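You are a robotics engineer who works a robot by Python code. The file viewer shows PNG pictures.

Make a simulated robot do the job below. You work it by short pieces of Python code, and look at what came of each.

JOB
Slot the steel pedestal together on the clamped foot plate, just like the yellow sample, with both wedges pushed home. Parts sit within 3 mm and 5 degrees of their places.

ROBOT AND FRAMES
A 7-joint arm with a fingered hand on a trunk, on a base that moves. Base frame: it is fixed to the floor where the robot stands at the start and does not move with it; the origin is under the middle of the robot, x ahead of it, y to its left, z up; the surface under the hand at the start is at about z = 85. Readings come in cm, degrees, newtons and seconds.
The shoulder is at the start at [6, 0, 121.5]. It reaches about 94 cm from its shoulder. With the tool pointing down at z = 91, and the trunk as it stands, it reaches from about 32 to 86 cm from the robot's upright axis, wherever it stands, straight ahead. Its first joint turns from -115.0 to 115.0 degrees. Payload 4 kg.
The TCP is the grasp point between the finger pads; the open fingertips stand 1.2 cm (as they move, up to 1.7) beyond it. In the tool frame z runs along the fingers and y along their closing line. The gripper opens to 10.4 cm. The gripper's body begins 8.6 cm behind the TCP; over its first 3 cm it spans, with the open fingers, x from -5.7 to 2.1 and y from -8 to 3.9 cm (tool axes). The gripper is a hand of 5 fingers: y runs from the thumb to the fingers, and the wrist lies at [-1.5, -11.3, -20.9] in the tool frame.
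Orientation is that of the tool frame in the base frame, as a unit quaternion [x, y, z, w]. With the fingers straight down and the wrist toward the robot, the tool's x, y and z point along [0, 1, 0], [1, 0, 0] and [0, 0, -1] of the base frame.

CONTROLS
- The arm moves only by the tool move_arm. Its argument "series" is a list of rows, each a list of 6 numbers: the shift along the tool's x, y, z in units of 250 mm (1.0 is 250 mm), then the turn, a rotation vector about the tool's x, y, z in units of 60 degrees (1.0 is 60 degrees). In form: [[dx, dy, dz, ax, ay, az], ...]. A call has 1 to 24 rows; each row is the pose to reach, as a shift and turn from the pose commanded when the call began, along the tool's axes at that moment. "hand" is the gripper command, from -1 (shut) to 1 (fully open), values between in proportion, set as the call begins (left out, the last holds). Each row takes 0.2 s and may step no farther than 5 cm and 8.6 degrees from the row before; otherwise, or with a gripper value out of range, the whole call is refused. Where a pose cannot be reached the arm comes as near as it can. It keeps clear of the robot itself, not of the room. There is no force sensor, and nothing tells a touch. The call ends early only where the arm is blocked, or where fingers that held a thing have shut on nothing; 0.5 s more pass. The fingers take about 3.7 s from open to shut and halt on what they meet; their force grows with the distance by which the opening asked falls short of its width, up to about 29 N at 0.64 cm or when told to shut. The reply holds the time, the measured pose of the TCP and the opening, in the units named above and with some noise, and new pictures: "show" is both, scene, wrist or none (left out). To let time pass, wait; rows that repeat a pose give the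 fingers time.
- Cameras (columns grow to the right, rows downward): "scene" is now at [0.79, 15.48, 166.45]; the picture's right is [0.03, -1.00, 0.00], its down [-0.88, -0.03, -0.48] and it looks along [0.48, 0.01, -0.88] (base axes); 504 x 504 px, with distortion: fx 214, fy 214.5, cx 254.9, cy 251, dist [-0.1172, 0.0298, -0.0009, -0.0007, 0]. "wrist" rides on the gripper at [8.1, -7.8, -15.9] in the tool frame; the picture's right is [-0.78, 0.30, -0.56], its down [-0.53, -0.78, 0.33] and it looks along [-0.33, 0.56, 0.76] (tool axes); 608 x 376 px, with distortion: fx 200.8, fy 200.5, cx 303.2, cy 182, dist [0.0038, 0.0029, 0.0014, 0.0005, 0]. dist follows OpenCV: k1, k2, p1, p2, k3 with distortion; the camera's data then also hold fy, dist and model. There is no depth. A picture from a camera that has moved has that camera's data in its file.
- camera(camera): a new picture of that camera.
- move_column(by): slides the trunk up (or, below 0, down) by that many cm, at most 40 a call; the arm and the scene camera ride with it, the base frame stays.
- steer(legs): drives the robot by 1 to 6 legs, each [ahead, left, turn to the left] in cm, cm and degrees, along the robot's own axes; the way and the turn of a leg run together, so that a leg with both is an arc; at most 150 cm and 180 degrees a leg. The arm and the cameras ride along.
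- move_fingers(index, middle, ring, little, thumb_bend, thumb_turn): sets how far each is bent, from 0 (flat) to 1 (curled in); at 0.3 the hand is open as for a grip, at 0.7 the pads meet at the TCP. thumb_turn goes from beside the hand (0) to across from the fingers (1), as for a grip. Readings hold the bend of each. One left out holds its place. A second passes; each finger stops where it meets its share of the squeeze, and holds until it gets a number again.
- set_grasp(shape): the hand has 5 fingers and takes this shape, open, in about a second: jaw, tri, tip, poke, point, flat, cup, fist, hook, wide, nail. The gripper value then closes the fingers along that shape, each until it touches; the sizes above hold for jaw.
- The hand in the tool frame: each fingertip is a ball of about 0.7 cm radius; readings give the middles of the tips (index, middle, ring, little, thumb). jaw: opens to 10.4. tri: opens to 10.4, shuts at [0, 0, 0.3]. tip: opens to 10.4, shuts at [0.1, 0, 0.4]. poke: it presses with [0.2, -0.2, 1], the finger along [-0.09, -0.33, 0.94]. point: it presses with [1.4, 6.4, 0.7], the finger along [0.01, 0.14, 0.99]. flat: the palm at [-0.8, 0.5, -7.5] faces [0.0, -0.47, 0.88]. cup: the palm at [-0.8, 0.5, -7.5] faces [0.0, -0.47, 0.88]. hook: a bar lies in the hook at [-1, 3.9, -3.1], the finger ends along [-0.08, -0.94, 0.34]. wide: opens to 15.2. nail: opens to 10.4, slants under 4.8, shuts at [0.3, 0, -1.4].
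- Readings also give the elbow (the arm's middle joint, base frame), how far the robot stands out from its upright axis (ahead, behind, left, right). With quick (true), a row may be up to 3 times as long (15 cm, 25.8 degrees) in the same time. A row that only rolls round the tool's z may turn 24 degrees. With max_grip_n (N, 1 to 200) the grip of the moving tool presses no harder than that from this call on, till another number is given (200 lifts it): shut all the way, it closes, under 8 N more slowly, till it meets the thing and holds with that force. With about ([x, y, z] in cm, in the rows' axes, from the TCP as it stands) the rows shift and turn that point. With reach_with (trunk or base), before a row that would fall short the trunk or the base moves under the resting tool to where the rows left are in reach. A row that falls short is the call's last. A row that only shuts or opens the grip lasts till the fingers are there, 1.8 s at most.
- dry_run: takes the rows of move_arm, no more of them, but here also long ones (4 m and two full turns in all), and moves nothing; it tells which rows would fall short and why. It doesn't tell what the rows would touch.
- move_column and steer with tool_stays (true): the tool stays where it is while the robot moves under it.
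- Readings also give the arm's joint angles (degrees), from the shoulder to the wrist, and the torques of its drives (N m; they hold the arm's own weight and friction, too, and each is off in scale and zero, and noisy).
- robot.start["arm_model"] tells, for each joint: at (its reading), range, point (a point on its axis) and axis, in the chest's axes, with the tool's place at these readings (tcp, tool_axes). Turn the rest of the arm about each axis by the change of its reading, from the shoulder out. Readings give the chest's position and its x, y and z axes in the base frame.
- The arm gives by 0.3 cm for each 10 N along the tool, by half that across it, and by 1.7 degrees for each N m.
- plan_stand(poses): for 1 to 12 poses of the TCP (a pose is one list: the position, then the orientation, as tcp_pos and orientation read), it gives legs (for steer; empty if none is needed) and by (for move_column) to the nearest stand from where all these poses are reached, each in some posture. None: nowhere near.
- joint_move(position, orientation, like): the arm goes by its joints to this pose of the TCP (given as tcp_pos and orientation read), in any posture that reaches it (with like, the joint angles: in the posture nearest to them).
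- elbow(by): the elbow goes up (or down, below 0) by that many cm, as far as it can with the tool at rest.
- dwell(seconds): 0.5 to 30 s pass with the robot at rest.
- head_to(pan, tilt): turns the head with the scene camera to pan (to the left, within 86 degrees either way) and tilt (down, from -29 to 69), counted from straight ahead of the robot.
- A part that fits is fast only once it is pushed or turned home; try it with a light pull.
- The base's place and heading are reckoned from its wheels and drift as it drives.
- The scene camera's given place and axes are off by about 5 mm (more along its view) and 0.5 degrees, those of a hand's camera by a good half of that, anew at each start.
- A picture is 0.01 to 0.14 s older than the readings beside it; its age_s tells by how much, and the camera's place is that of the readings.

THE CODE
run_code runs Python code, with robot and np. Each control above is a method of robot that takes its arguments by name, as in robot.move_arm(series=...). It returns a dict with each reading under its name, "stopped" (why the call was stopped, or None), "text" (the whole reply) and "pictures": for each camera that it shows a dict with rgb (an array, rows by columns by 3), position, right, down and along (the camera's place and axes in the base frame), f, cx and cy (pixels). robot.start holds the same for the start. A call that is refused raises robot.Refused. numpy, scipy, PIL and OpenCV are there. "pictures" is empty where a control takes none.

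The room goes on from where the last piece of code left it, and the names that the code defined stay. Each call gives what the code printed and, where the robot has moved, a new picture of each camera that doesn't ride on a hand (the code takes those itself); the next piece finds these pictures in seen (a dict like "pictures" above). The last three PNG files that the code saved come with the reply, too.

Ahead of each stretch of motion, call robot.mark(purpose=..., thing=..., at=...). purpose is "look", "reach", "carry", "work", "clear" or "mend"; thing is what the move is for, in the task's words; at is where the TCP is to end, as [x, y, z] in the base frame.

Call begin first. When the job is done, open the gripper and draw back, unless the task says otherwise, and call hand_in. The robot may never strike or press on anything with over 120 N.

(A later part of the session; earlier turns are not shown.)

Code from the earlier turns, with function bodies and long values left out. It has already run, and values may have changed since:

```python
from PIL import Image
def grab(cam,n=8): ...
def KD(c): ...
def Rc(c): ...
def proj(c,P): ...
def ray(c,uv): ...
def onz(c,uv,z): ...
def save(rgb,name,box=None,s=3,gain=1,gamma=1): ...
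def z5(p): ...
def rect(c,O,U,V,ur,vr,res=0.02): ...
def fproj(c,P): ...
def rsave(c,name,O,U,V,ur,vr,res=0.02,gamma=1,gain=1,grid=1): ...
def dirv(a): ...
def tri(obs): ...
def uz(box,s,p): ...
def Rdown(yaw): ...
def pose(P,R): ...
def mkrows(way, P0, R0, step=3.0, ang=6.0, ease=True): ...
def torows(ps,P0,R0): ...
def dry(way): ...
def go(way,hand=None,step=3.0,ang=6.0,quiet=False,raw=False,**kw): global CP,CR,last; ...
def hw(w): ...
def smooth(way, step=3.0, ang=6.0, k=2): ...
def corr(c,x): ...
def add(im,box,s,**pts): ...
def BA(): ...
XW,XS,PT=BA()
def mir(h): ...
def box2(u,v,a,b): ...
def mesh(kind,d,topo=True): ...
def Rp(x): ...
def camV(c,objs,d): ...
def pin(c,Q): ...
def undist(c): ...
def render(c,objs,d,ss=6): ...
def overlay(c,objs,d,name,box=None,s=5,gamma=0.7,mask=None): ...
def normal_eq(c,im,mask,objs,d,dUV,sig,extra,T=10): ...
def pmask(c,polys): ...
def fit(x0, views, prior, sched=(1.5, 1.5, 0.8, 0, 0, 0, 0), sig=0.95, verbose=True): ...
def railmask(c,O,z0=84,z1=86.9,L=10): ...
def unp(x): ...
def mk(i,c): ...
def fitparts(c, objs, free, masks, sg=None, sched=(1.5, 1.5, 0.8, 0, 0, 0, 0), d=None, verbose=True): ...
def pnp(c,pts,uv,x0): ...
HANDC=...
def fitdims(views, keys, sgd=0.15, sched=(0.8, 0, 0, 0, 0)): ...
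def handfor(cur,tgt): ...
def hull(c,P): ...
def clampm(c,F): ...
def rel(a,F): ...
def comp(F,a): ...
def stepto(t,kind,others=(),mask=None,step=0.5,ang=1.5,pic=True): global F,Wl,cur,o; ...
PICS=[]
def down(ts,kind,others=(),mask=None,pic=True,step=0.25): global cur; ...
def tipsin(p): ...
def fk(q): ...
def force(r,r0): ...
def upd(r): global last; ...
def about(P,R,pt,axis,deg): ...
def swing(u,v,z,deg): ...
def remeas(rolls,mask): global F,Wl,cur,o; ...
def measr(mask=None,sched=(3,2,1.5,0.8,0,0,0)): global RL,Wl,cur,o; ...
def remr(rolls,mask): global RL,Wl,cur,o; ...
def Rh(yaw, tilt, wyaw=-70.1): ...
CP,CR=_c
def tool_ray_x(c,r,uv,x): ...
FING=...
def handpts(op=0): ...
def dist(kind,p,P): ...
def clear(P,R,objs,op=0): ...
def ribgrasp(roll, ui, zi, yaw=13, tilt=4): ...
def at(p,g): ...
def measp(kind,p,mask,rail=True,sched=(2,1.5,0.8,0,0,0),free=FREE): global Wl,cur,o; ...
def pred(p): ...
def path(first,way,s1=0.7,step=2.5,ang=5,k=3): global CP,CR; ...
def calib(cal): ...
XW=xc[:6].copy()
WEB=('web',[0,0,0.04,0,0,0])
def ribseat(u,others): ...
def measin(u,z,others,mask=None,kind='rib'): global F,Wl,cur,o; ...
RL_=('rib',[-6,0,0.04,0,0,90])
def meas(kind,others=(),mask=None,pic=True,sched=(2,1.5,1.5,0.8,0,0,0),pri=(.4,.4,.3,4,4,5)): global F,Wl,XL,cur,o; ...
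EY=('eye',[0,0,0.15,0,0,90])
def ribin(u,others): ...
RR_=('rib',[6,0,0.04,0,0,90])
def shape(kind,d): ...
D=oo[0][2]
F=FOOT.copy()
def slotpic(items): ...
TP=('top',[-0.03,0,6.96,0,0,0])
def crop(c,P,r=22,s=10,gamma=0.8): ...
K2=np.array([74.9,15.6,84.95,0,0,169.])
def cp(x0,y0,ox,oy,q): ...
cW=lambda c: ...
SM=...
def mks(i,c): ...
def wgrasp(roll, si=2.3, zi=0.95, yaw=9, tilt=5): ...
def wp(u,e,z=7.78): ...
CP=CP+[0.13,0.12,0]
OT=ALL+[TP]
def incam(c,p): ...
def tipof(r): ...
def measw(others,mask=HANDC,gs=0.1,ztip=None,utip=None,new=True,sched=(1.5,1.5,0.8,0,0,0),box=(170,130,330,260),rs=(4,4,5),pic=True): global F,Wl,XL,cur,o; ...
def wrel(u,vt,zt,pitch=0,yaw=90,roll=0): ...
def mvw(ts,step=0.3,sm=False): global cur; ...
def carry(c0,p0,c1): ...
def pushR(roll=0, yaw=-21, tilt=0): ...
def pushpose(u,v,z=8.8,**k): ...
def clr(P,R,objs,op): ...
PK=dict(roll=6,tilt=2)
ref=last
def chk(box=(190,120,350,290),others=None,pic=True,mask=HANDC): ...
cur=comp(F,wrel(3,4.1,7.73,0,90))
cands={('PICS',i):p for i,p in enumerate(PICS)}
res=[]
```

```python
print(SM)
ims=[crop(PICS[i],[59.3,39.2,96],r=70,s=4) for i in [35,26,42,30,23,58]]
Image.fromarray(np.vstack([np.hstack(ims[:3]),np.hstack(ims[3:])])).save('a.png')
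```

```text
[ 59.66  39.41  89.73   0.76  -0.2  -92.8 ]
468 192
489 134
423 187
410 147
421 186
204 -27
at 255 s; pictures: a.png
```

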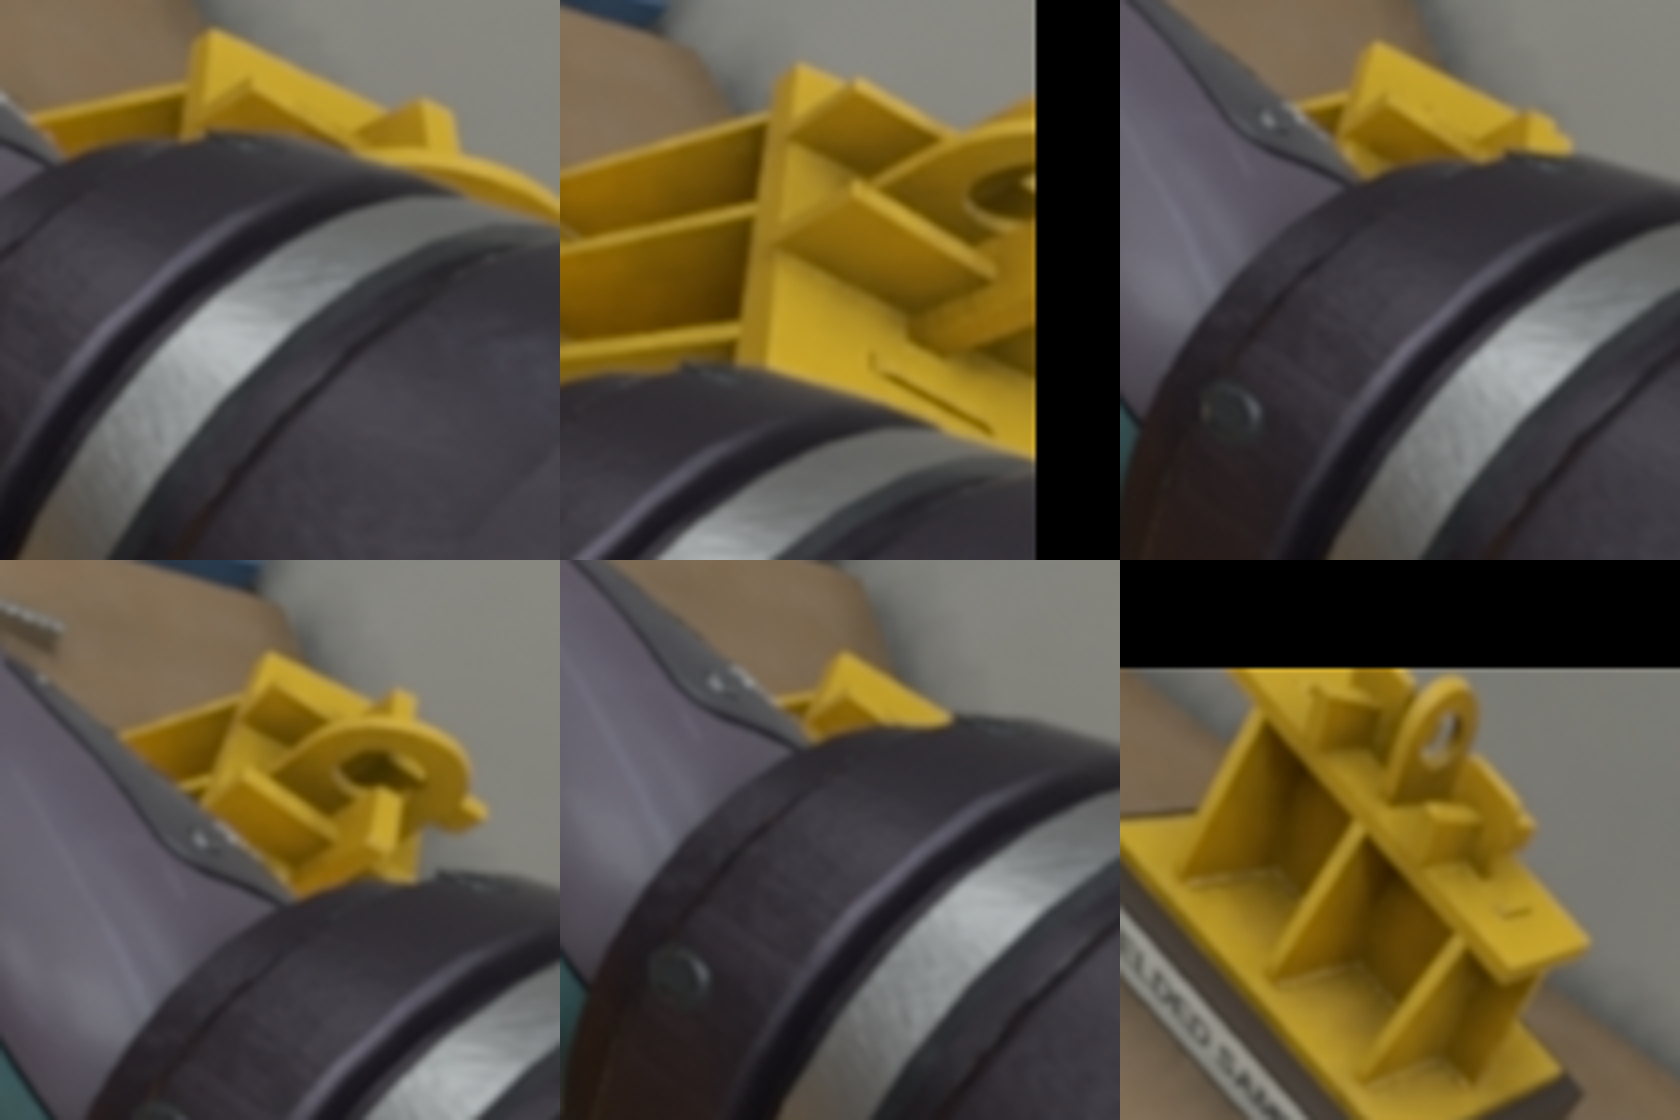

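```python
ARM=[(350,138),(420,158),(480,195),(515,222),(560,232),(608,245),(608,376),(280,376),(280,200)]
def fitsample(c,e0=-2.85,mask=[ARM],SM0=None):
    cc=corr(c,XW); SM0=SM if SM0 is None else SM0
    x0=np.r_[SM0,e0,e0,2.04]; s=np.r_[1,1,1,1.5,1.5,2,1,1,.2]
    def f(x):
        d=dict(D); d['k1']=x[8]
        return (cc,[('foot',x[:6])]+[(k,comp(x[:6],p)) for k,p in [('web',[0]*6),('eye',[0,0,.1,0,0,90]),('rib',[-6,0,0,0,0,90]),('rib',[6,0,0,0,0,90]),('top',[0,0,6.95,0,0,0]),('wedge',[-3,x[6]+D['kL'],7.72,0,0,90]),('wedge',[3,x[7]+D['kL'],7.72,0,0,90])]],d)
    x,sd=fit(x0,[(c,mask,f)],lambda x:(x-x0)/s,sched=(3,2,2,1.5,0.8,0.8,0,0,0),sig=0.9)
    print(x,sd); return f(x)
ims=[]
for i,box in [(26,(468,110,608,250)),(51,(468,90,608,230)),(49,(468,90,608,230))]:
    q=fitsample(PICS[i]); ims.append(overlay(*q,None,box=box,s=5))
Image.fromarray(np.hstack(ims)).save('a.png')
```

```text
fit rms [4.25] last step/sd 0.30
[ 59.56  39.46  89.83   0.42   0.47 -91.96  -3.18  -3.15   2.09] [0.05 0.14 0.06 0.13 0.12 0.12 0.03 0.03 0.02]
fit rms [3.56] last step/sd 0.33
[ 59.4   39.64  89.79   0.14   0.4  -91.97  -3.17  -3.17   2.08] [0.02 0.07 0.02 0.08 0.07 0.08 0.04 0.03 0.01]
fit rms [4.2] last step/sd 0.83
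[ 59.46  39.79  89.7    0.12   0.34 -91.69  -3.17  -3.1    2.12] [0.03 0.07 0.02 0.11 0.1  0.1  0.04 0.04 0.02]
at 255 s; pictures: none, as the robot has not moved
```

View a.png

```text
The path a.png is not an absolute path, it should start with `/`. Maybe you meant /a.png?
```

```python
import os; print(os.getcwd())
for im,n in zip(ims,'abc'): Image.fromarray(im).resize((1000,1000),Image.LANCZOS).save(n+'.png')
```

```text
/workdir/runs/start0
at 255 s; pictures: a.png, b.png, c.png
```

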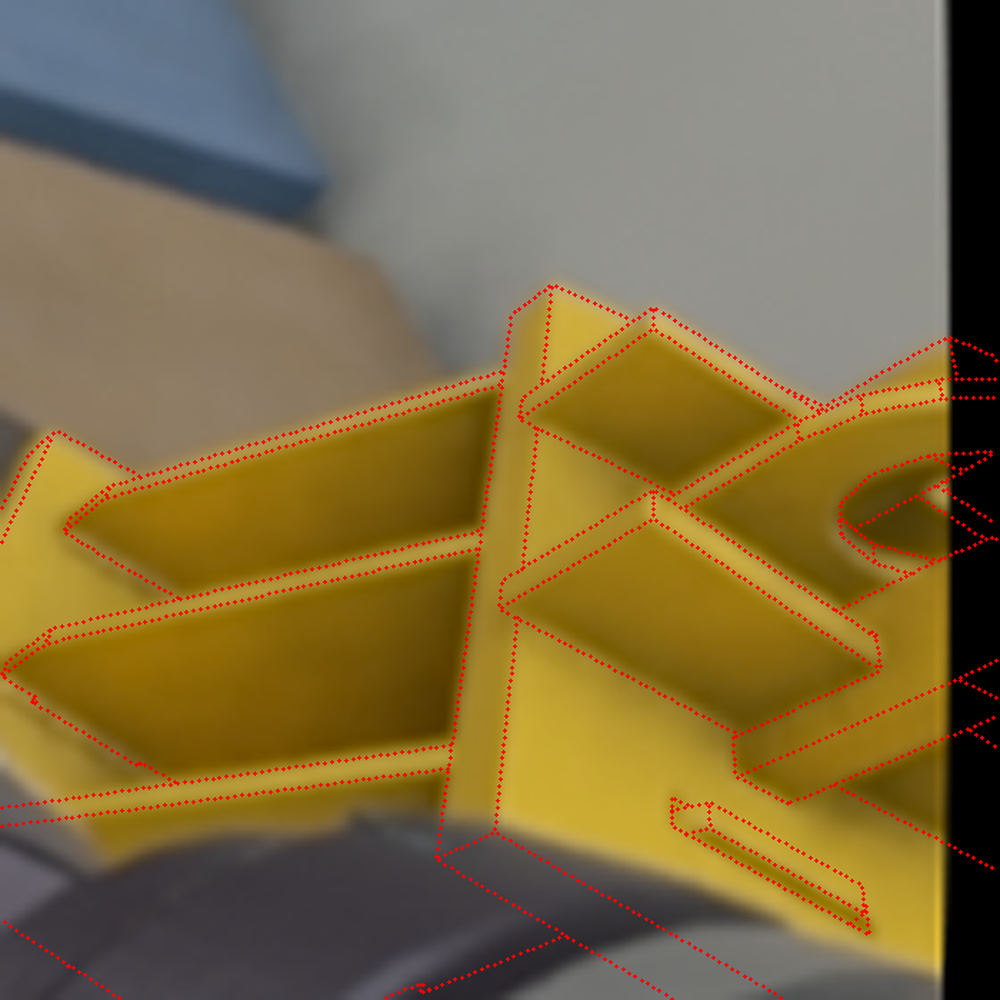

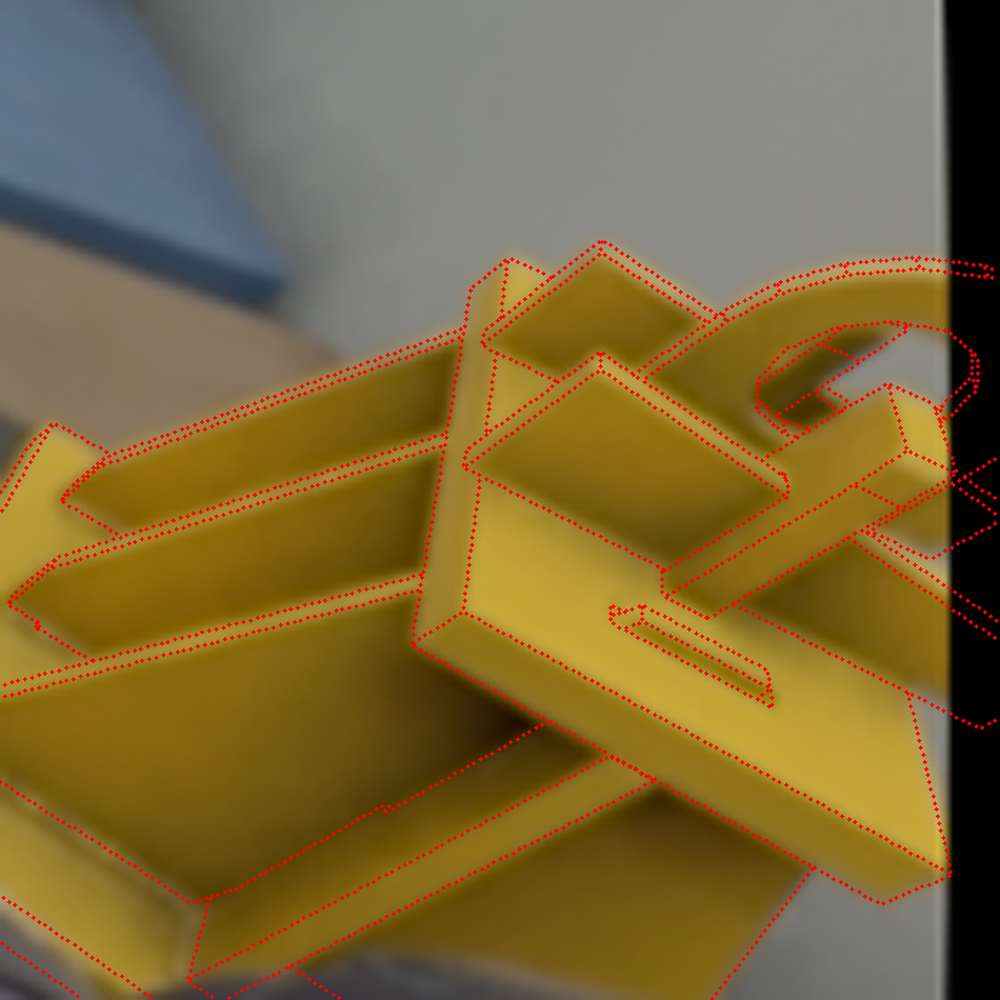

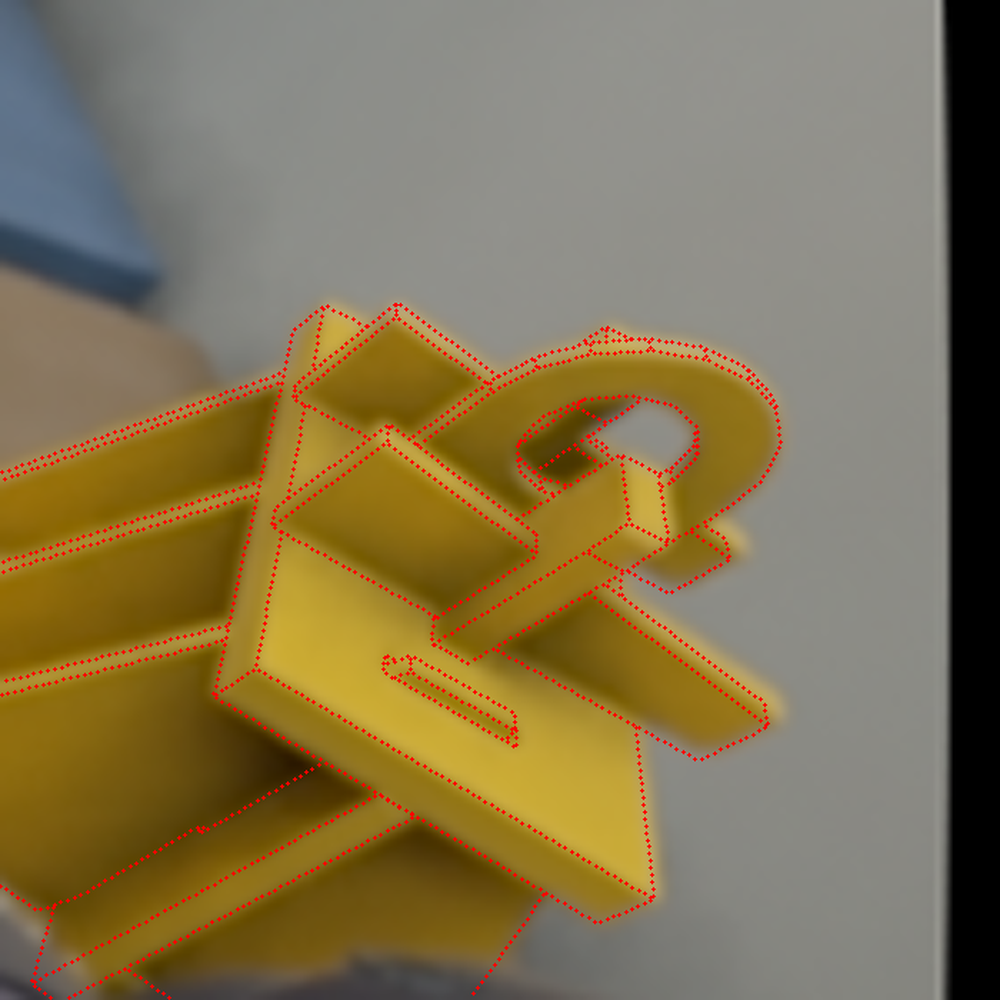

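```python
keys=['kL','k0','k1','pW','t','pt']
idx=[26,25,51,50,49,48,47]
x0=np.r_[[D[k] for k in keys],0.32,0.32,6.95,np.tile([59.5,39.55,89.8,0.2,0.3,-91.9],len(idx))]; x0[1]=1.18; x0[2]=2.1
s=np.r_[[.15]*len(keys),.5,.5,.1,np.tile([.5,.5,.5,1,1,1],len(idx))]
def mk(j):
    cc=corr(PICS[idx[j]],XW)
    def f(x):
        d=dict(D); d.update(zip(keys,x)); S_=x[9+6*j:15+6*j]; zt=x[8]+x[5]
        return (cc,[('foot',S_)]+[(k,comp(S_,p)) for k,p in [('web',[0]*6),('eye',[0,0,.1,0,0,90]),('rib',[-6,0,0,0,0,90]),('rib',[6,0,0,0,0,90]),('top',[0,0,x[8],0,0,0]),('wedge',[-3,x[6],zt,0,0,90]),('wedge',[3,x[7],zt,0,0,90])]],d)
    return f
ARM=[(350,136),(420,156),(480,192),(515,218),(545,222),(608,243),(608,376),(280,376),(280,200)]
EDGE=[(598,0),(608,0),(608,376),(598,376)]
vs=[(PICS[i],[ARM,EDGE],mk(j)) for j,i in enumerate(idx)]
x,sd=fit(x0,vs,lambda x:(x-x0)/s,sched=(3,2,1.5,0.8,0.8,0,0,0),sig=0.9)
print(np.round(x[:9],3).tolist(),np.round(sd[:9],3).tolist()); print(x[9:].reshape(-1,6))
overlay(*vs[4][2](x),'a.png',box=(490,120,600,230),s=10); save(undist(PICS[49])[0],'b.png',(490,120,600,230),10,gamma=0.7)
```

```text
fit rms [3.75 3.63 3.37 3.65 3.56 3.65 3.74] last step/sd 0.54
[3.478, 1.13, 2.035, 2.905, 0.604, 0.755, 0.321, 0.333, 7.068] [0.008, 0.009, 0.007, 0.006, 0.008, 0.005, 0.01, 0.01, 0.009]
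[[ 59.43  39.27  89.81   0.16   0.34 -92.07]
 [ 59.31  39.14  89.76   0.09   0.42 -91.91]
 [ 59.28  39.36  89.78   0.07   0.34 -92.06]
 [ 59.28  39.22  89.69   0.2    0.28 -92.11]
 [ 59.31  39.39  89.79   0.18   0.35 -91.92]
 [ 59.26  39.22  89.71   0.3    0.4  -91.97]
 [ 59.31  39.33  89.64   0.09   0.47 -91.97]]
at 255 s; pictures: a.png, b.png
```

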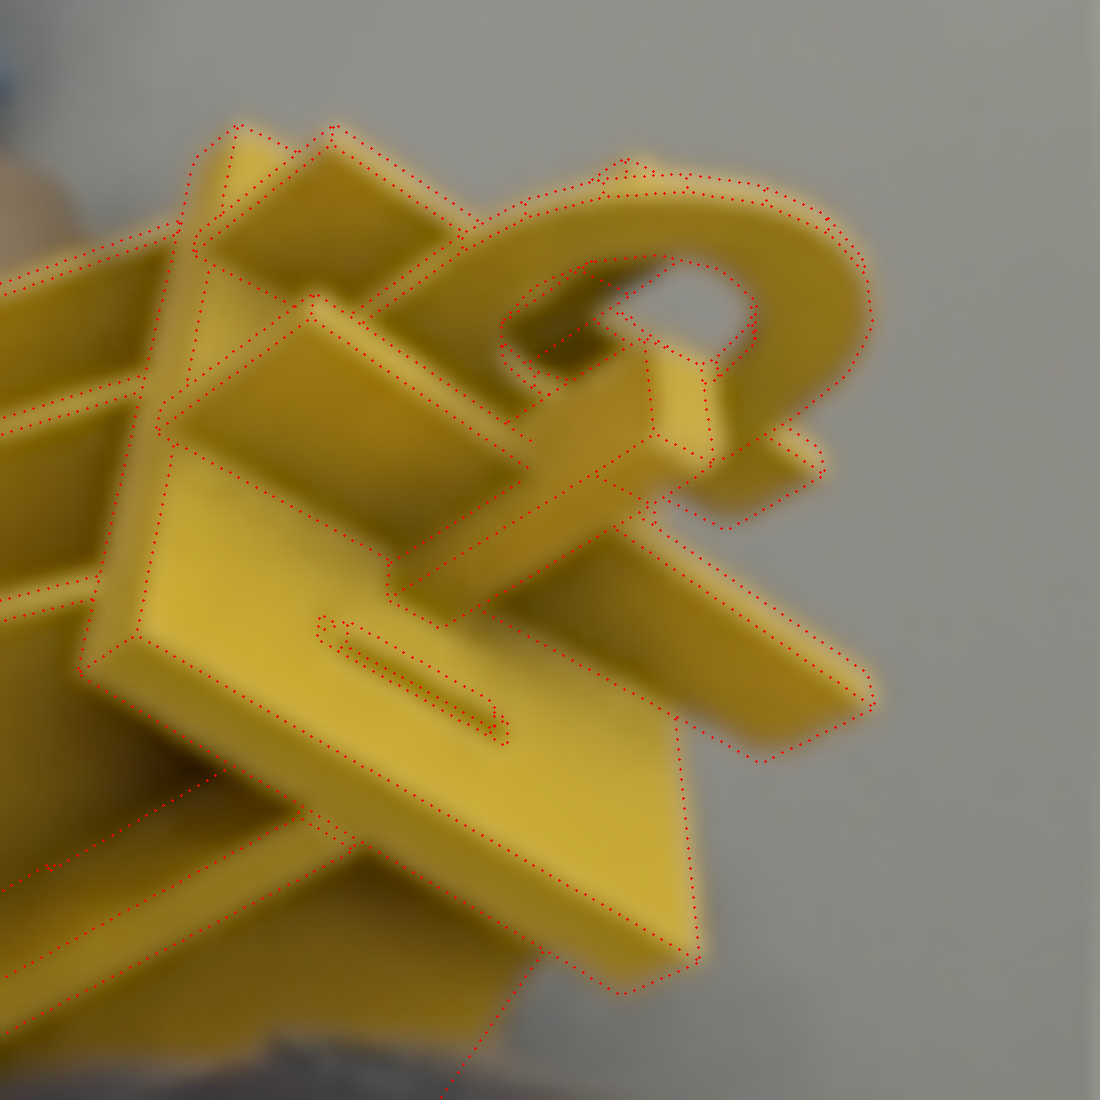

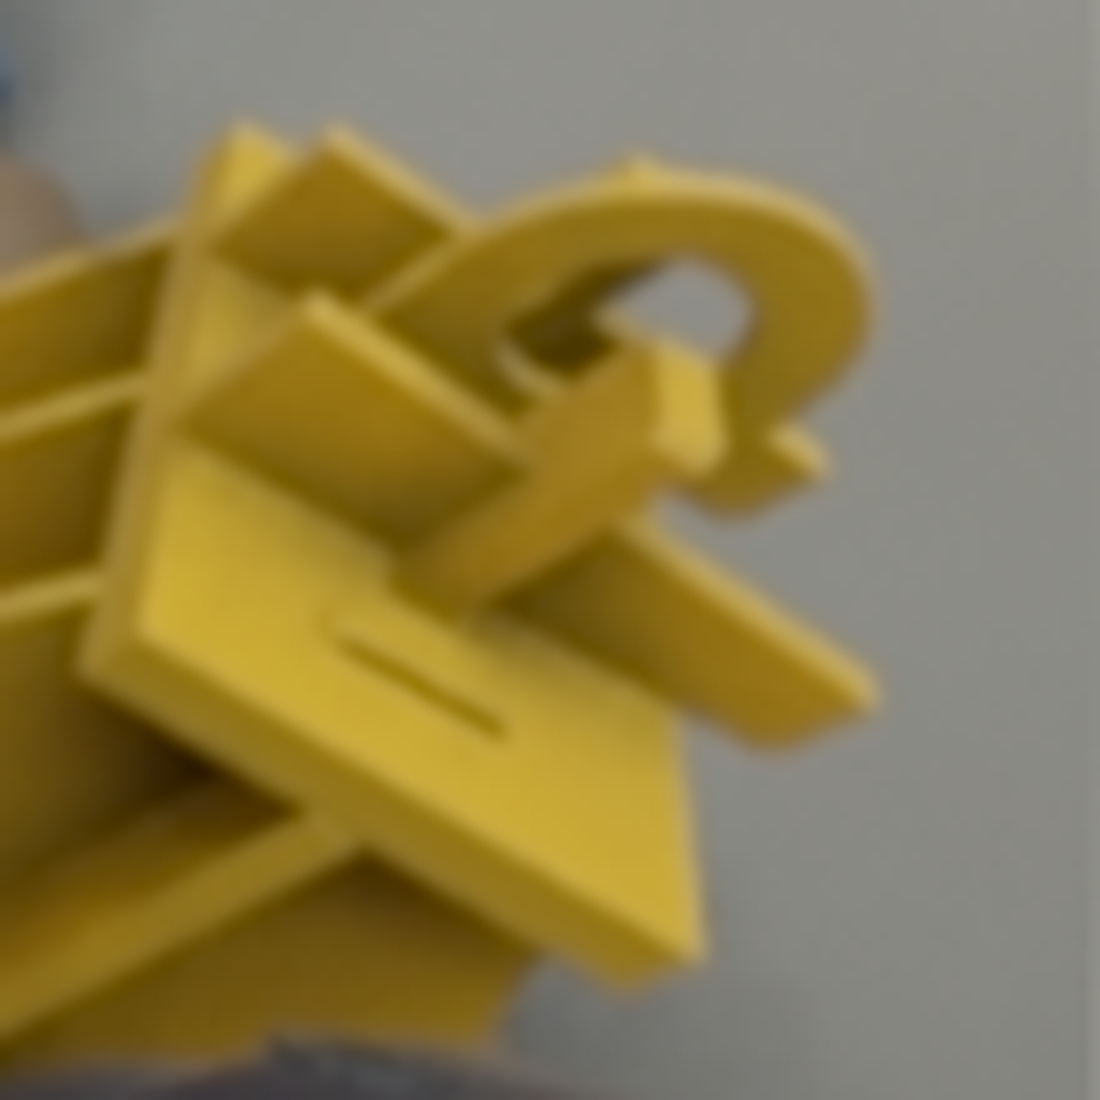

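```python
D.update(k0=1.14,k1=2.04)
def steelfit(pics,v0,u=3,mask=HANDC,keys=['kL','kt','t','pW','th'],extra=[],F0=None):
    n=len(pics); nk=len(keys); F0=F if F0 is None else F0
    per=lambda v:np.r_[F0, u,v,90, 0,0,0,0, -0.04,0,0.2]   # foot, wedge u v yaw, web u v roll yaw, top u v yaw
    x0=np.concatenate([[D[k] for k in keys],[7.0]]+[per(v) for v in v0])
    s=np.concatenate([[.1]*nk,[.08]]+[np.r_[.3,.3,.3,.5,.5,.5,.3,.5,4,.05,.05,.4,.3,.05,.08,.4]]*n)
    def mk(j):
        cc=corr(pics[j],XW)
        def f(x):
            d=dict(D); d.update(zip(keys,x)); y=x[nk+1+16*j:nk+17+16*j]; S_=y[:6]; zt=x[nk]+d['pt']
            return (cc,[('foot',S_)]+[(k,comp(S_,p)) for k,p in [('web',[y[9],y[10],0.02,y[11],0,y[12]]),EY,RL_,RR_,('top',[y[13],y[14],x[nk],0,0,y[15]]),('wedge',[y[6],y[7],zt,0,0,y[8]])]+extra],d)
        return f
    vs=[(p,[mask]+clampm(p,F0),mk(j)) for j,p in enumerate(pics)]
    x,sd=fit(x0,vs,lambda x:(x-x0)/s,sched=(1.5,0.8,0.8,0,0,0),sig=0.9)
    print(dict(zip(keys+['ztop'],np.round(x[:nk+1],3).tolist())))
    Y=x[nk+1:].reshape(n,16)
    for y in Y:
        wv=y[10]-np.radians(y[11])*8.6
        print('wedge u %.3f v %.3f yaw %.2f | web v at hole %.3f -> rel web %.3f | top v %.3f'%(y[6],y[7],y[8],wv,y[7]-wv-np.radians(y[12])*u,y[14]))
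    return [v[2](x) for v in vs]
q=steelfit(PICS[-5:],[-2.17,-0.06,0.48,0.66,0.67])
overlay(*q[-1],'a.png',box=(200,150,310,260),s=10);
```

```text
fit rms [3.15 3.21 3.35 3.25 3.28] last step/sd 0.77
{'kL': 3.437, 'kt': 0.753, 't': 0.555, 'pW': 2.885, 'th': 3.852, 'ztop': 7.153}
wedge u 3.112 v -2.128 yaw 94.66 | web v at hole 0.021 -> rel web -2.143 | top v -0.016
wedge u 2.946 v -0.026 yaw 90.30 | web v at hole -0.010 -> rel web -0.013 | top v -0.011
wedge u 2.925 v 0.539 yaw 89.08 | web v at hole 0.028 -> rel web 0.510 | top v 0.023
wedge u 2.944 v 0.723 yaw 90.07 | web v at hole 0.086 -> rel web 0.628 | top v 0.068
wedge u 2.949 v 0.738 yaw 90.10 | web v at hole 0.096 -> rel web 0.639 | top v 0.072
at 255 s; pictures: a.png
```

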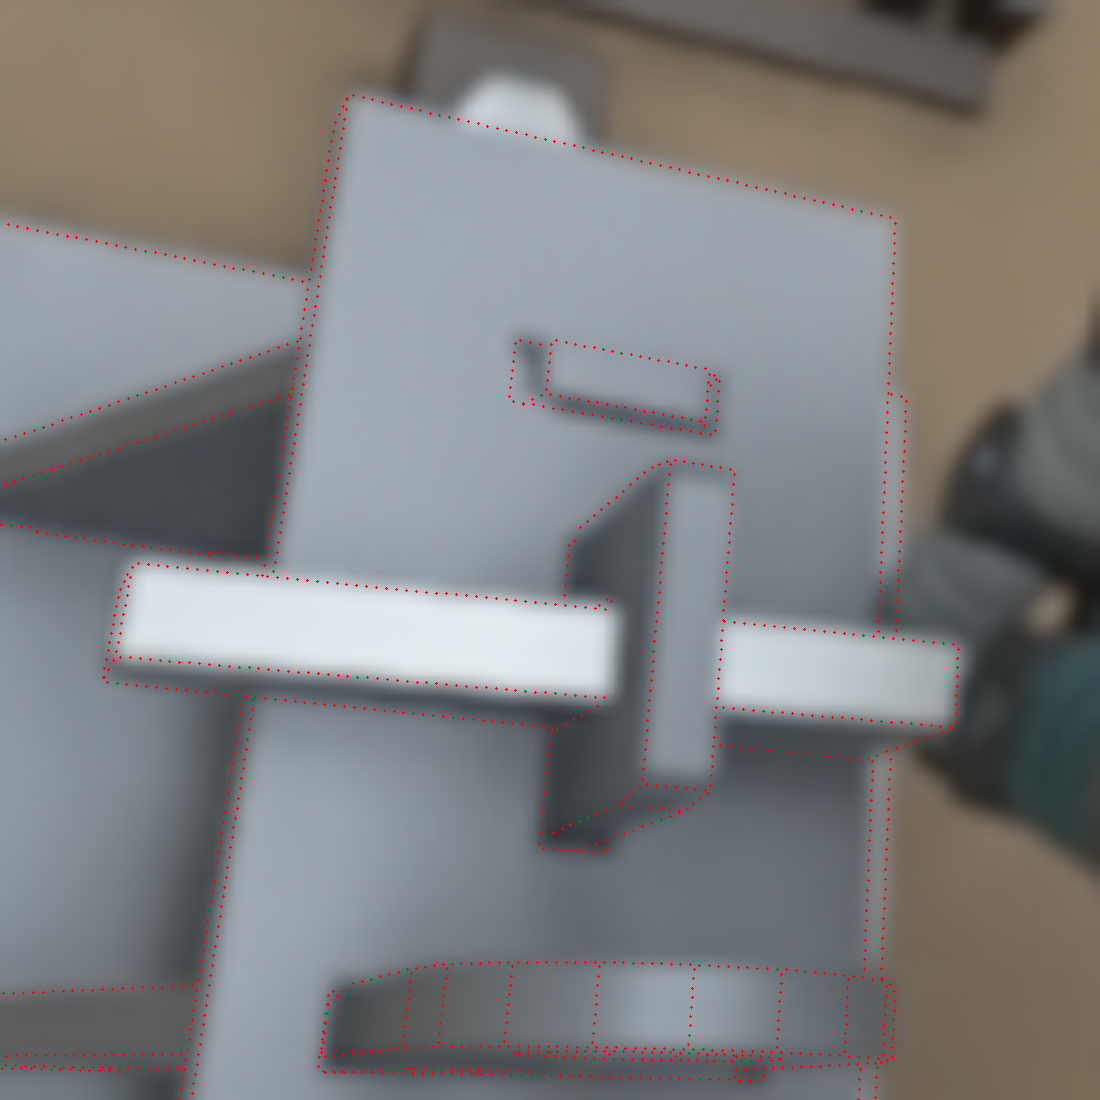

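```python
go([pushpose(2.98,-2.55,8.8,**PK)],step=0.12,hand=-1,max_grip_n=200)
chk(); print(tipsin(F)); print(clr(CP,CR,[WEB,EY,TP],0))
```

```text
t 256.4 cmd [36.07 12.66 94.85] err [-0.27 -0.13  0.06] rot [-0.18 -0.   -0.19] w 0.0
  q [-82.1, 38.1, -50.8, 120.3, -0.8, 50.3, 127.2] tau [-0.55, -11.13, -1.86, -5.73, -0.25, -0.44, 0.11]
  tips [[0.69, 0.41, 0.48], [-1.14, 0.4, 0.39], [-2.84, -0.08, 0.02], [-4.23, 0.19, -1.18], [-0.19, 0.64, -0.11]] chest [-0.0, 0.18, 114.55]
fit rms [3.13] last step/sd 0.15
F [ 37.76  16.34  85.74  -0.28  -0.29 -70.13] REL [ 2.95  0.75  7.63  1.86 -1.99 87.99] [0.04 0.03 0.07 0.83 0.96 0.3 ]
tip [3.07 4.23 7.75] tip rel web [3.06 4.15 7.78] over plate -0.01 slip [-1.63 -0.31 -0.72]
web [ 0.01  0.02  0.01 -0.45  0.04  0.01] top [-0.05  0.03  6.99 -0.01 -0.11  0.29]
F(u,v,z) [ 3.85 -3.55 -1.69]
[[ 3.58 -2.63  8.7 ]
 [ 2.92 -4.34  8.63]
 [ 1.87 -5.79  8.88]
 [ 1.66 -7.31  9.93]
 [ 3.5  -3.6   9.19]]
{'web0': 1.07, 'eye1': -0.15, 'top2': 0.26}
at 256 s; pictures: scene, a.png, b.png
```

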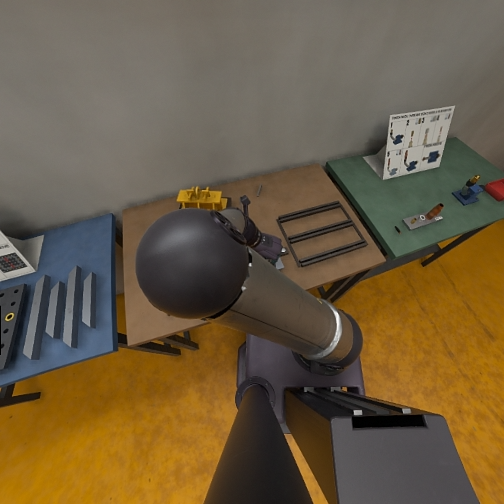

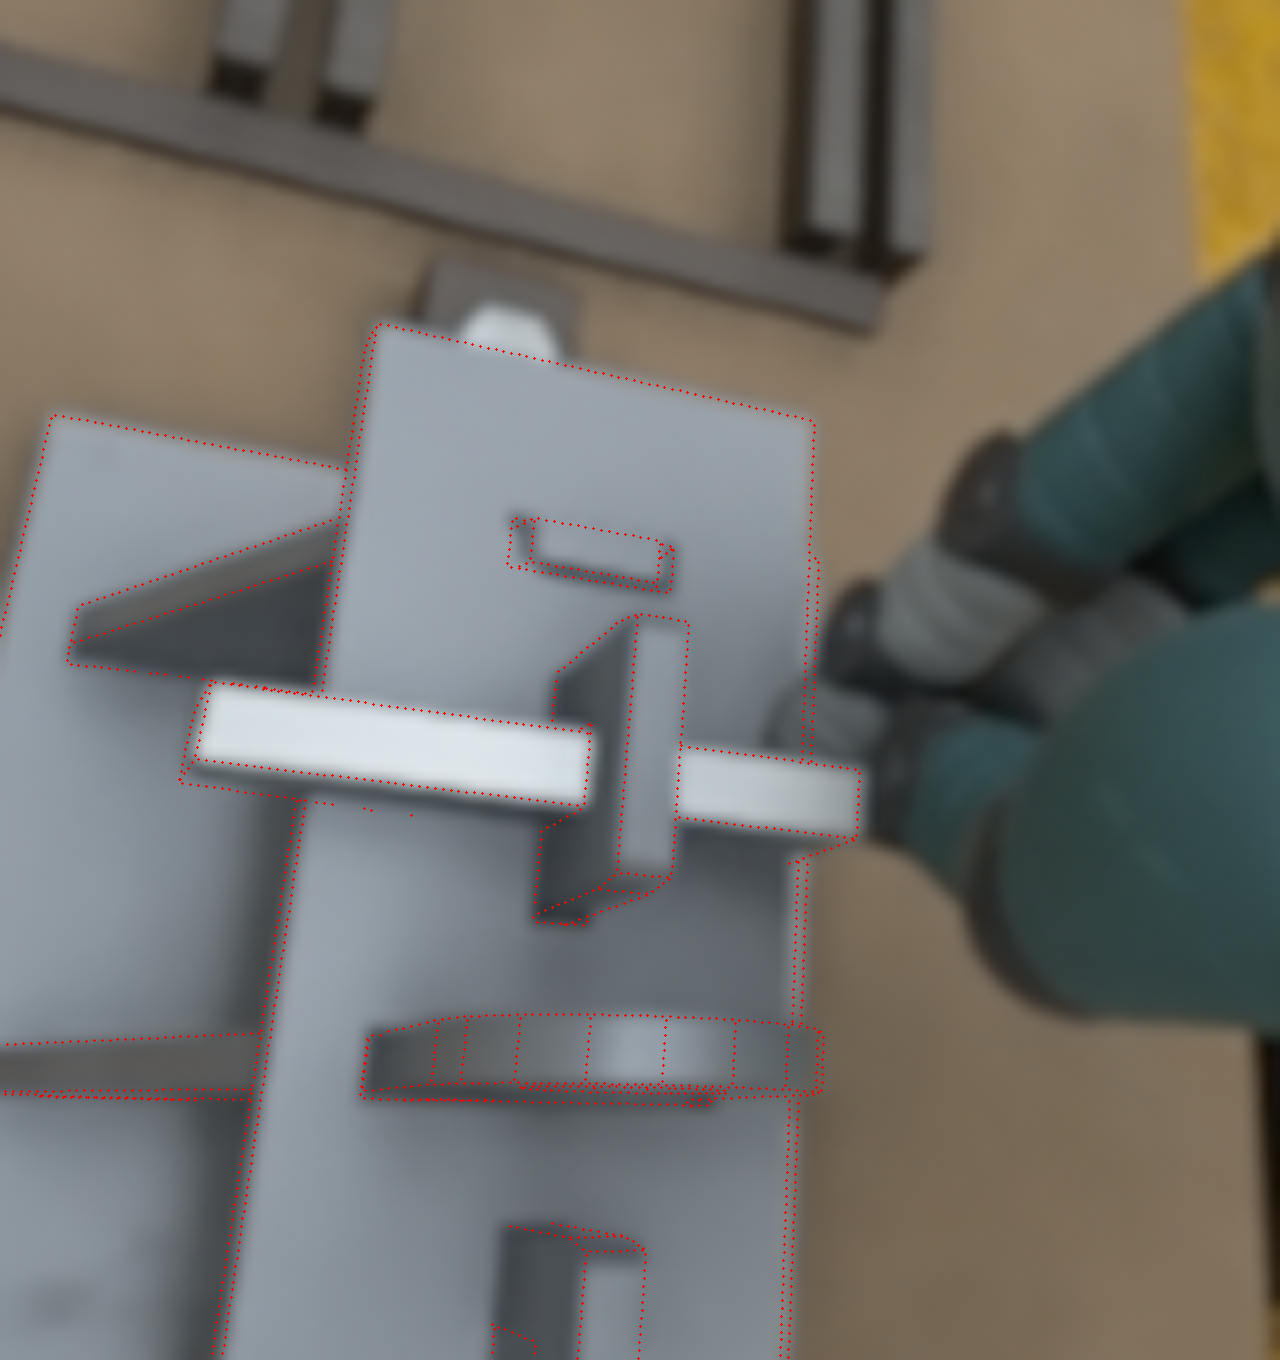

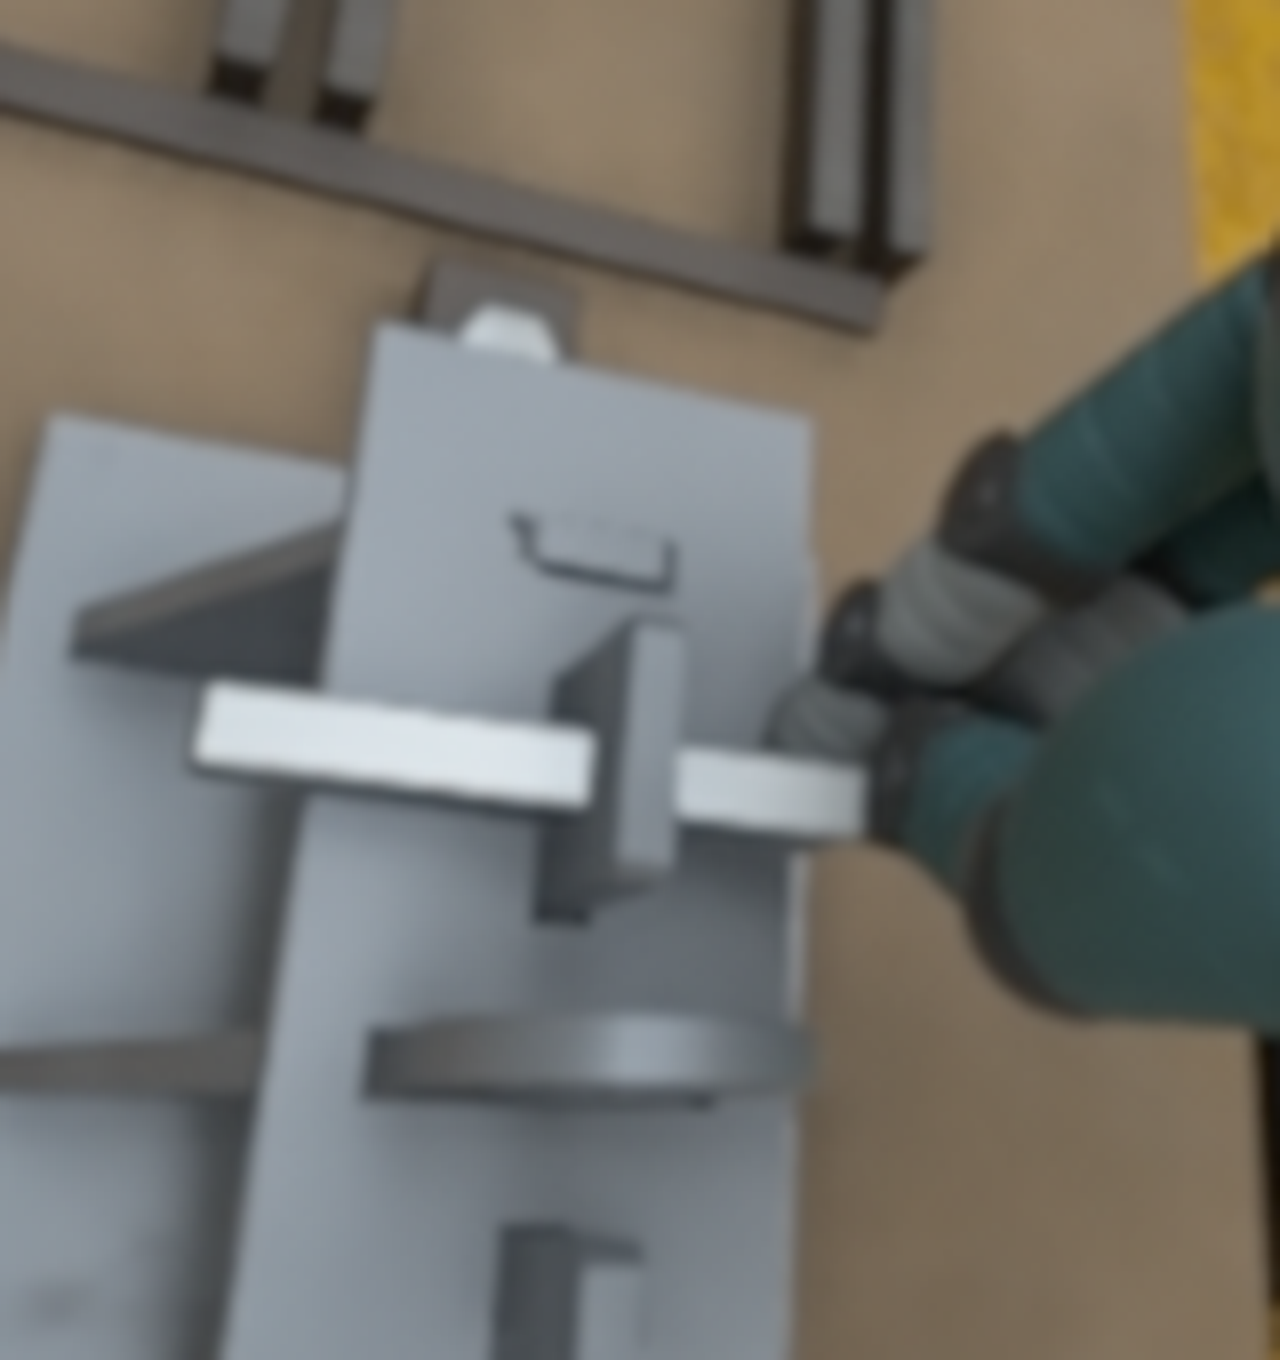

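```python
robot.mark(purpose='clear',thing='first wedge',at=[float(x) for x in pushpose(3.5,-4.6,9.2,**PK)[0]])
rows=[pushpose(3.15,-2.6,8.8,**PK),pushpose(3.3,-2.8,8.8,**PK),pushpose(3.45,-3.15,8.82,**PK),pushpose(3.5,-3.7,8.9,**PK),pushpose(3.5,-4.3,9.1,**PK),pushpose(3.5,-4.6,9.3,**PK)]
go(rows,raw=True,hand=hw(0.5),max_grip_n=14)
chk(pic=False)
q=steelfit(PICS[-7:],[-2.17,-0.06,0.48,0.66,0.67,0.75,0.7])
overlay(*q[-1],'a.png',box=(190,140,320,260),s=9);
```

```text
t 258.0 cmd [34.32 11.48 95.4 ] err [ 0.06 -0.13  0.07] rot [-0.07 -0.01 -0.02] w 0.55
  q [-84.8, 35.5, -52.7, 123.8, -2.2, 49.5, 128.1] tau [0.28, -10.63, -2.34, -2.92, -0.61, 0.56, 0.1]
  tips [[0.6, 0.95, 0.43], [-1.1, 0.99, 0.36], [-2.74, 1.05, 0.03], [-4.26, 1.26, -1.22], [-0.04, -1.11, 0.23]] chest [-0.0, 0.12, 114.48]
fit rms [3.1] last step/sd 0.26
F [ 37.8   16.36  85.59   0.03  -0.28 -70.02] REL [ 2.93  0.71  7.61  2.5  -2.49 88.12] [0.03 0.02 0.05 0.84 0.74 0.2 ]
tip [3.05 4.19 7.76] tip rel web [3.06 4.12 7.73] over plate -0.01 slip [-3.4  -0.01 -1.07]
web [-0.02  0.02  0.05 -0.38 -0.04 -0.04] top [-0.03  0.03  7.    0.08 -0.07  0.19]
F(u,v,z) [ 0.65  0.18 -1.54]
fit rms [3.18 3.21 3.37 3.28 3.26 3.14 3.19] last step/sd 0.84
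{'kL': 3.448, 'kt': 0.754, 't': 0.558, 'pW': 2.894, 'th': 3.836, 'ztop': 7.107}
wedge u 3.121 v -2.140 yaw 94.66 | web v at hole 0.020 -> rel web -2.154 | top v -0.019
wedge u 2.956 v -0.039 yaw 90.31 | web v at hole -0.021 -> rel web -0.013 | top v -0.022
wedge u 2.934 v 0.525 yaw 89.09 | web v at hole 0.020 -> rel web 0.504 | top v 0.009
wedge u 2.953 v 0.707 yaw 90.07 | web v at hole 0.079 -> rel web 0.619 | top v 0.054
wedge u 2.958 v 0.728 yaw 90.12 | web v at hole 0.097 -> rel web 0.628 | top v 0.063
wedge u 2.944 v 0.777 yaw 87.83 | web v at hole 0.120 -> rel web 0.648 | top v 0.084
wedge u 2.950 v 0.708 yaw 88.00 | web v at hole 0.072 -> rel web 0.631 | top v 0.040
at 258 s; pictures: scene, a.png
```

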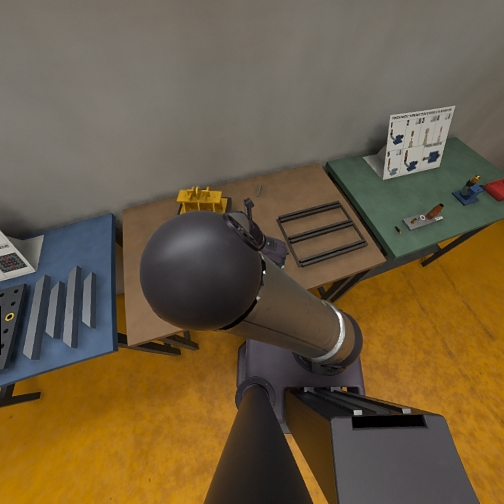

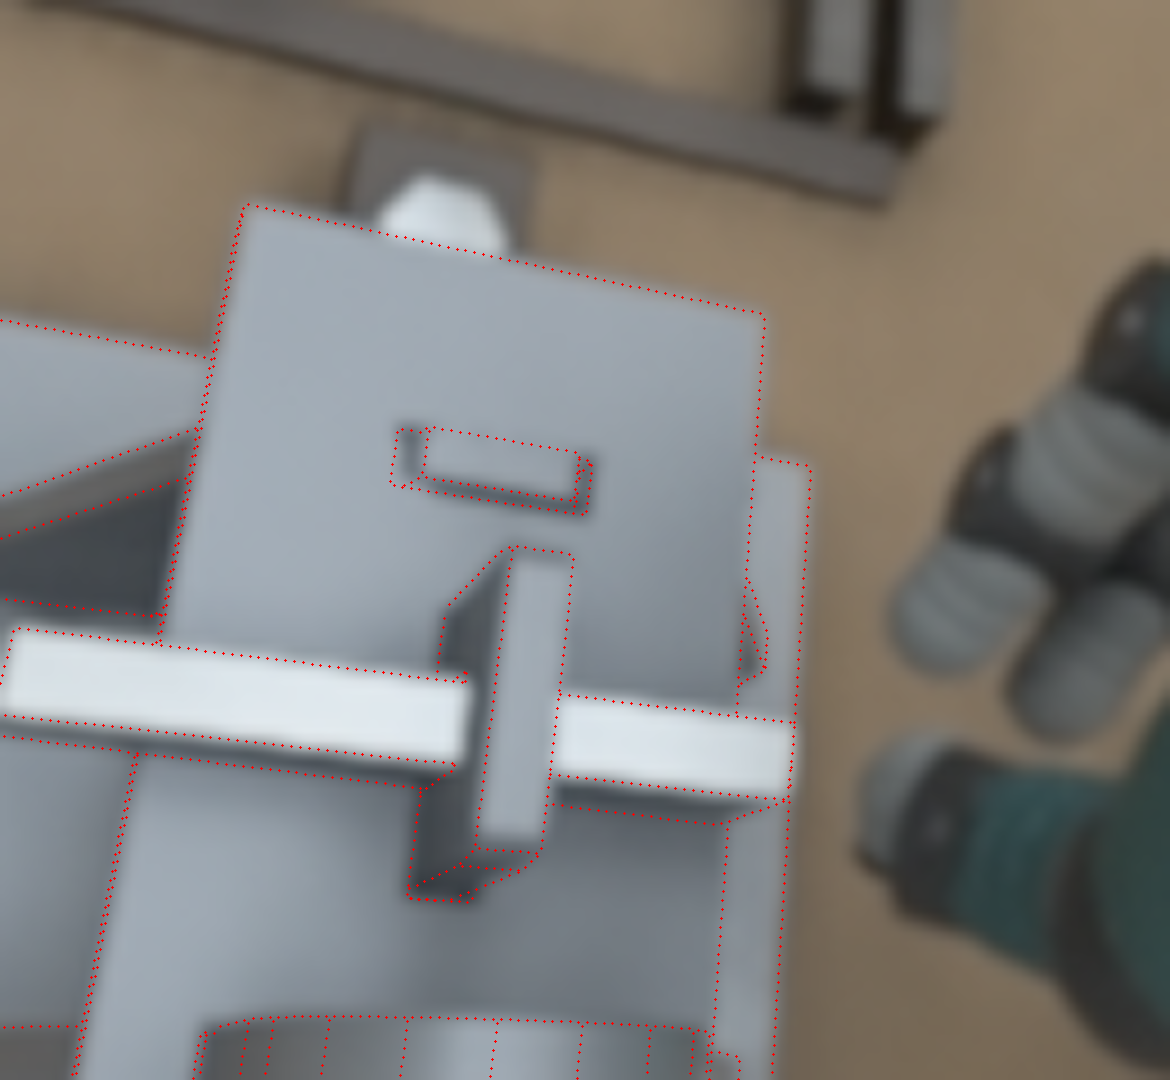

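```python
W1=np.array([2.95,0.69,7.74,0,0,88.0]); OT2=OT+[('wedge',list(W1))]
s=grab('scene',8)
q=fitparts(s,[('wedge',K2)],[[2,2,.05,.3,.3,8]],[],sched=(2,1.5,0.8,0,0,0)); overlay(*q,'a.png',s=16)
K2n=q[1][0][1]
for roll in [-6,0]:
  G=wgrasp(roll,si=2.15,zi=1.0,yaw=7)
  print(roll,G[0]+np.array([f[0][0] for f in FING])@G[1].T)
  for yaw in [90,85]:
    for vt in [1.0,1.3]:
        r=wrel(-3+vt*np.tan(np.radians(90-yaw)),vt,7.85,0,yaw); P,R=at(comp(F,r),G)
        print(roll,yaw,vt,clr(P,R,[WEB,EY,TP,('wedge',W1)],0),clr(P,R,[EY],1.6))
  print(dry([at(np.array([50,12,103,0,0,90]),G),at(K2+[0,0,3,0,0,0],G),at(K2,G),at(K2+[-1,0,4,0,0,0],G)]))
```

```text
fit rms [3.3] last step/sd 0.00
wedge [74.609, 15.697, 84.95, 0.0, 0.0, 168.224] [1.657, 0.554, 0.05, 0.3, 0.3, 7.034]
-6 [[-1.33 -0.76  1.  ]
 [-3.1  -0.59  1.22]
 [-4.68 -0.46  1.73]
 [-5.96 -0.73  3.1 ]
 [-1.96  0.77  1.13]]
-6 90 1.0 {'web0': 2.15, 'eye1': 0.46, 'top2': 0.74, 'wedge3': 2.41} {'eye0': 0.37}
-6 90 1.3 {'web0': 1.88, 'eye1': 0.18, 'top2': 0.57, 'wedge3': 2.37} {'eye0': 0.08}
-6 85 1.0 {'web0': 2.24, 'eye1': 0.7, 'top2': 0.77, 'wedge3': 2.68} {'eye0': 0.62}
-6 85 1.3 {'web0': 1.97, 'eye1': 0.43, 'top2': 0.59, 'wedge3': 2.63} {'eye0': 0.33}
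every row is in reach
fingertips at the last pose, as now bent (base frame): [[75.1, 16.4, 90.0], [76.8, 16.3, 90.2], [78.4, 16.1, 90.8], [79.8, 16.1, 92.2], [75.5, 14.2, 90.1]]
0 [[-1.33 -0.76  1.  ]
 [-3.11 -0.59  1.04]
 [-4.74 -0.46  1.38]
 [-6.15 -0.73  2.6 ]
 [-1.97  0.77  1.07]]
0 90 1.0 {'web0': 2.37, 'eye1': 0.73, 'top2': 0.74, 'wedge3': 2.47} {'eye0': 0.64}
0 90 1.3 {'web0': 2.09, 'eye1': 0.44, 'top2': 0.57, 'wedge3': 2.44} {'eye0': 0.34}
0 85 1.0 {'web0': 2.48, 'eye1': 0.98, 'top2': 0.77, 'wedge3': 2.78} {'eye0': 0.88}
0 85 1.3 {'web0': 2.19, 'eye1': 0.7, 'top2': 0.59, 'wedge3': 2.7} {'eye0': 0.58}
would fall short: row 2, 3 (row 2: joint 4 at its end (1 is at the shoulder); short by 0.7 cm and 2.0 degrees; another posture of the arm reaches the last pose; with reach_with the robot looks for a place from which the rows are in reach)
fingertips at the last pose, as now bent (base frame): [[75.1, 16.4, 90.0], [76.8, 16.3, 90.1], [78.5, 16.1, 90.5], [80.0, 16.0, 91.7], [75.5, 14.3, 90.0]]
at 258 s; pictures: scene, a.png
```

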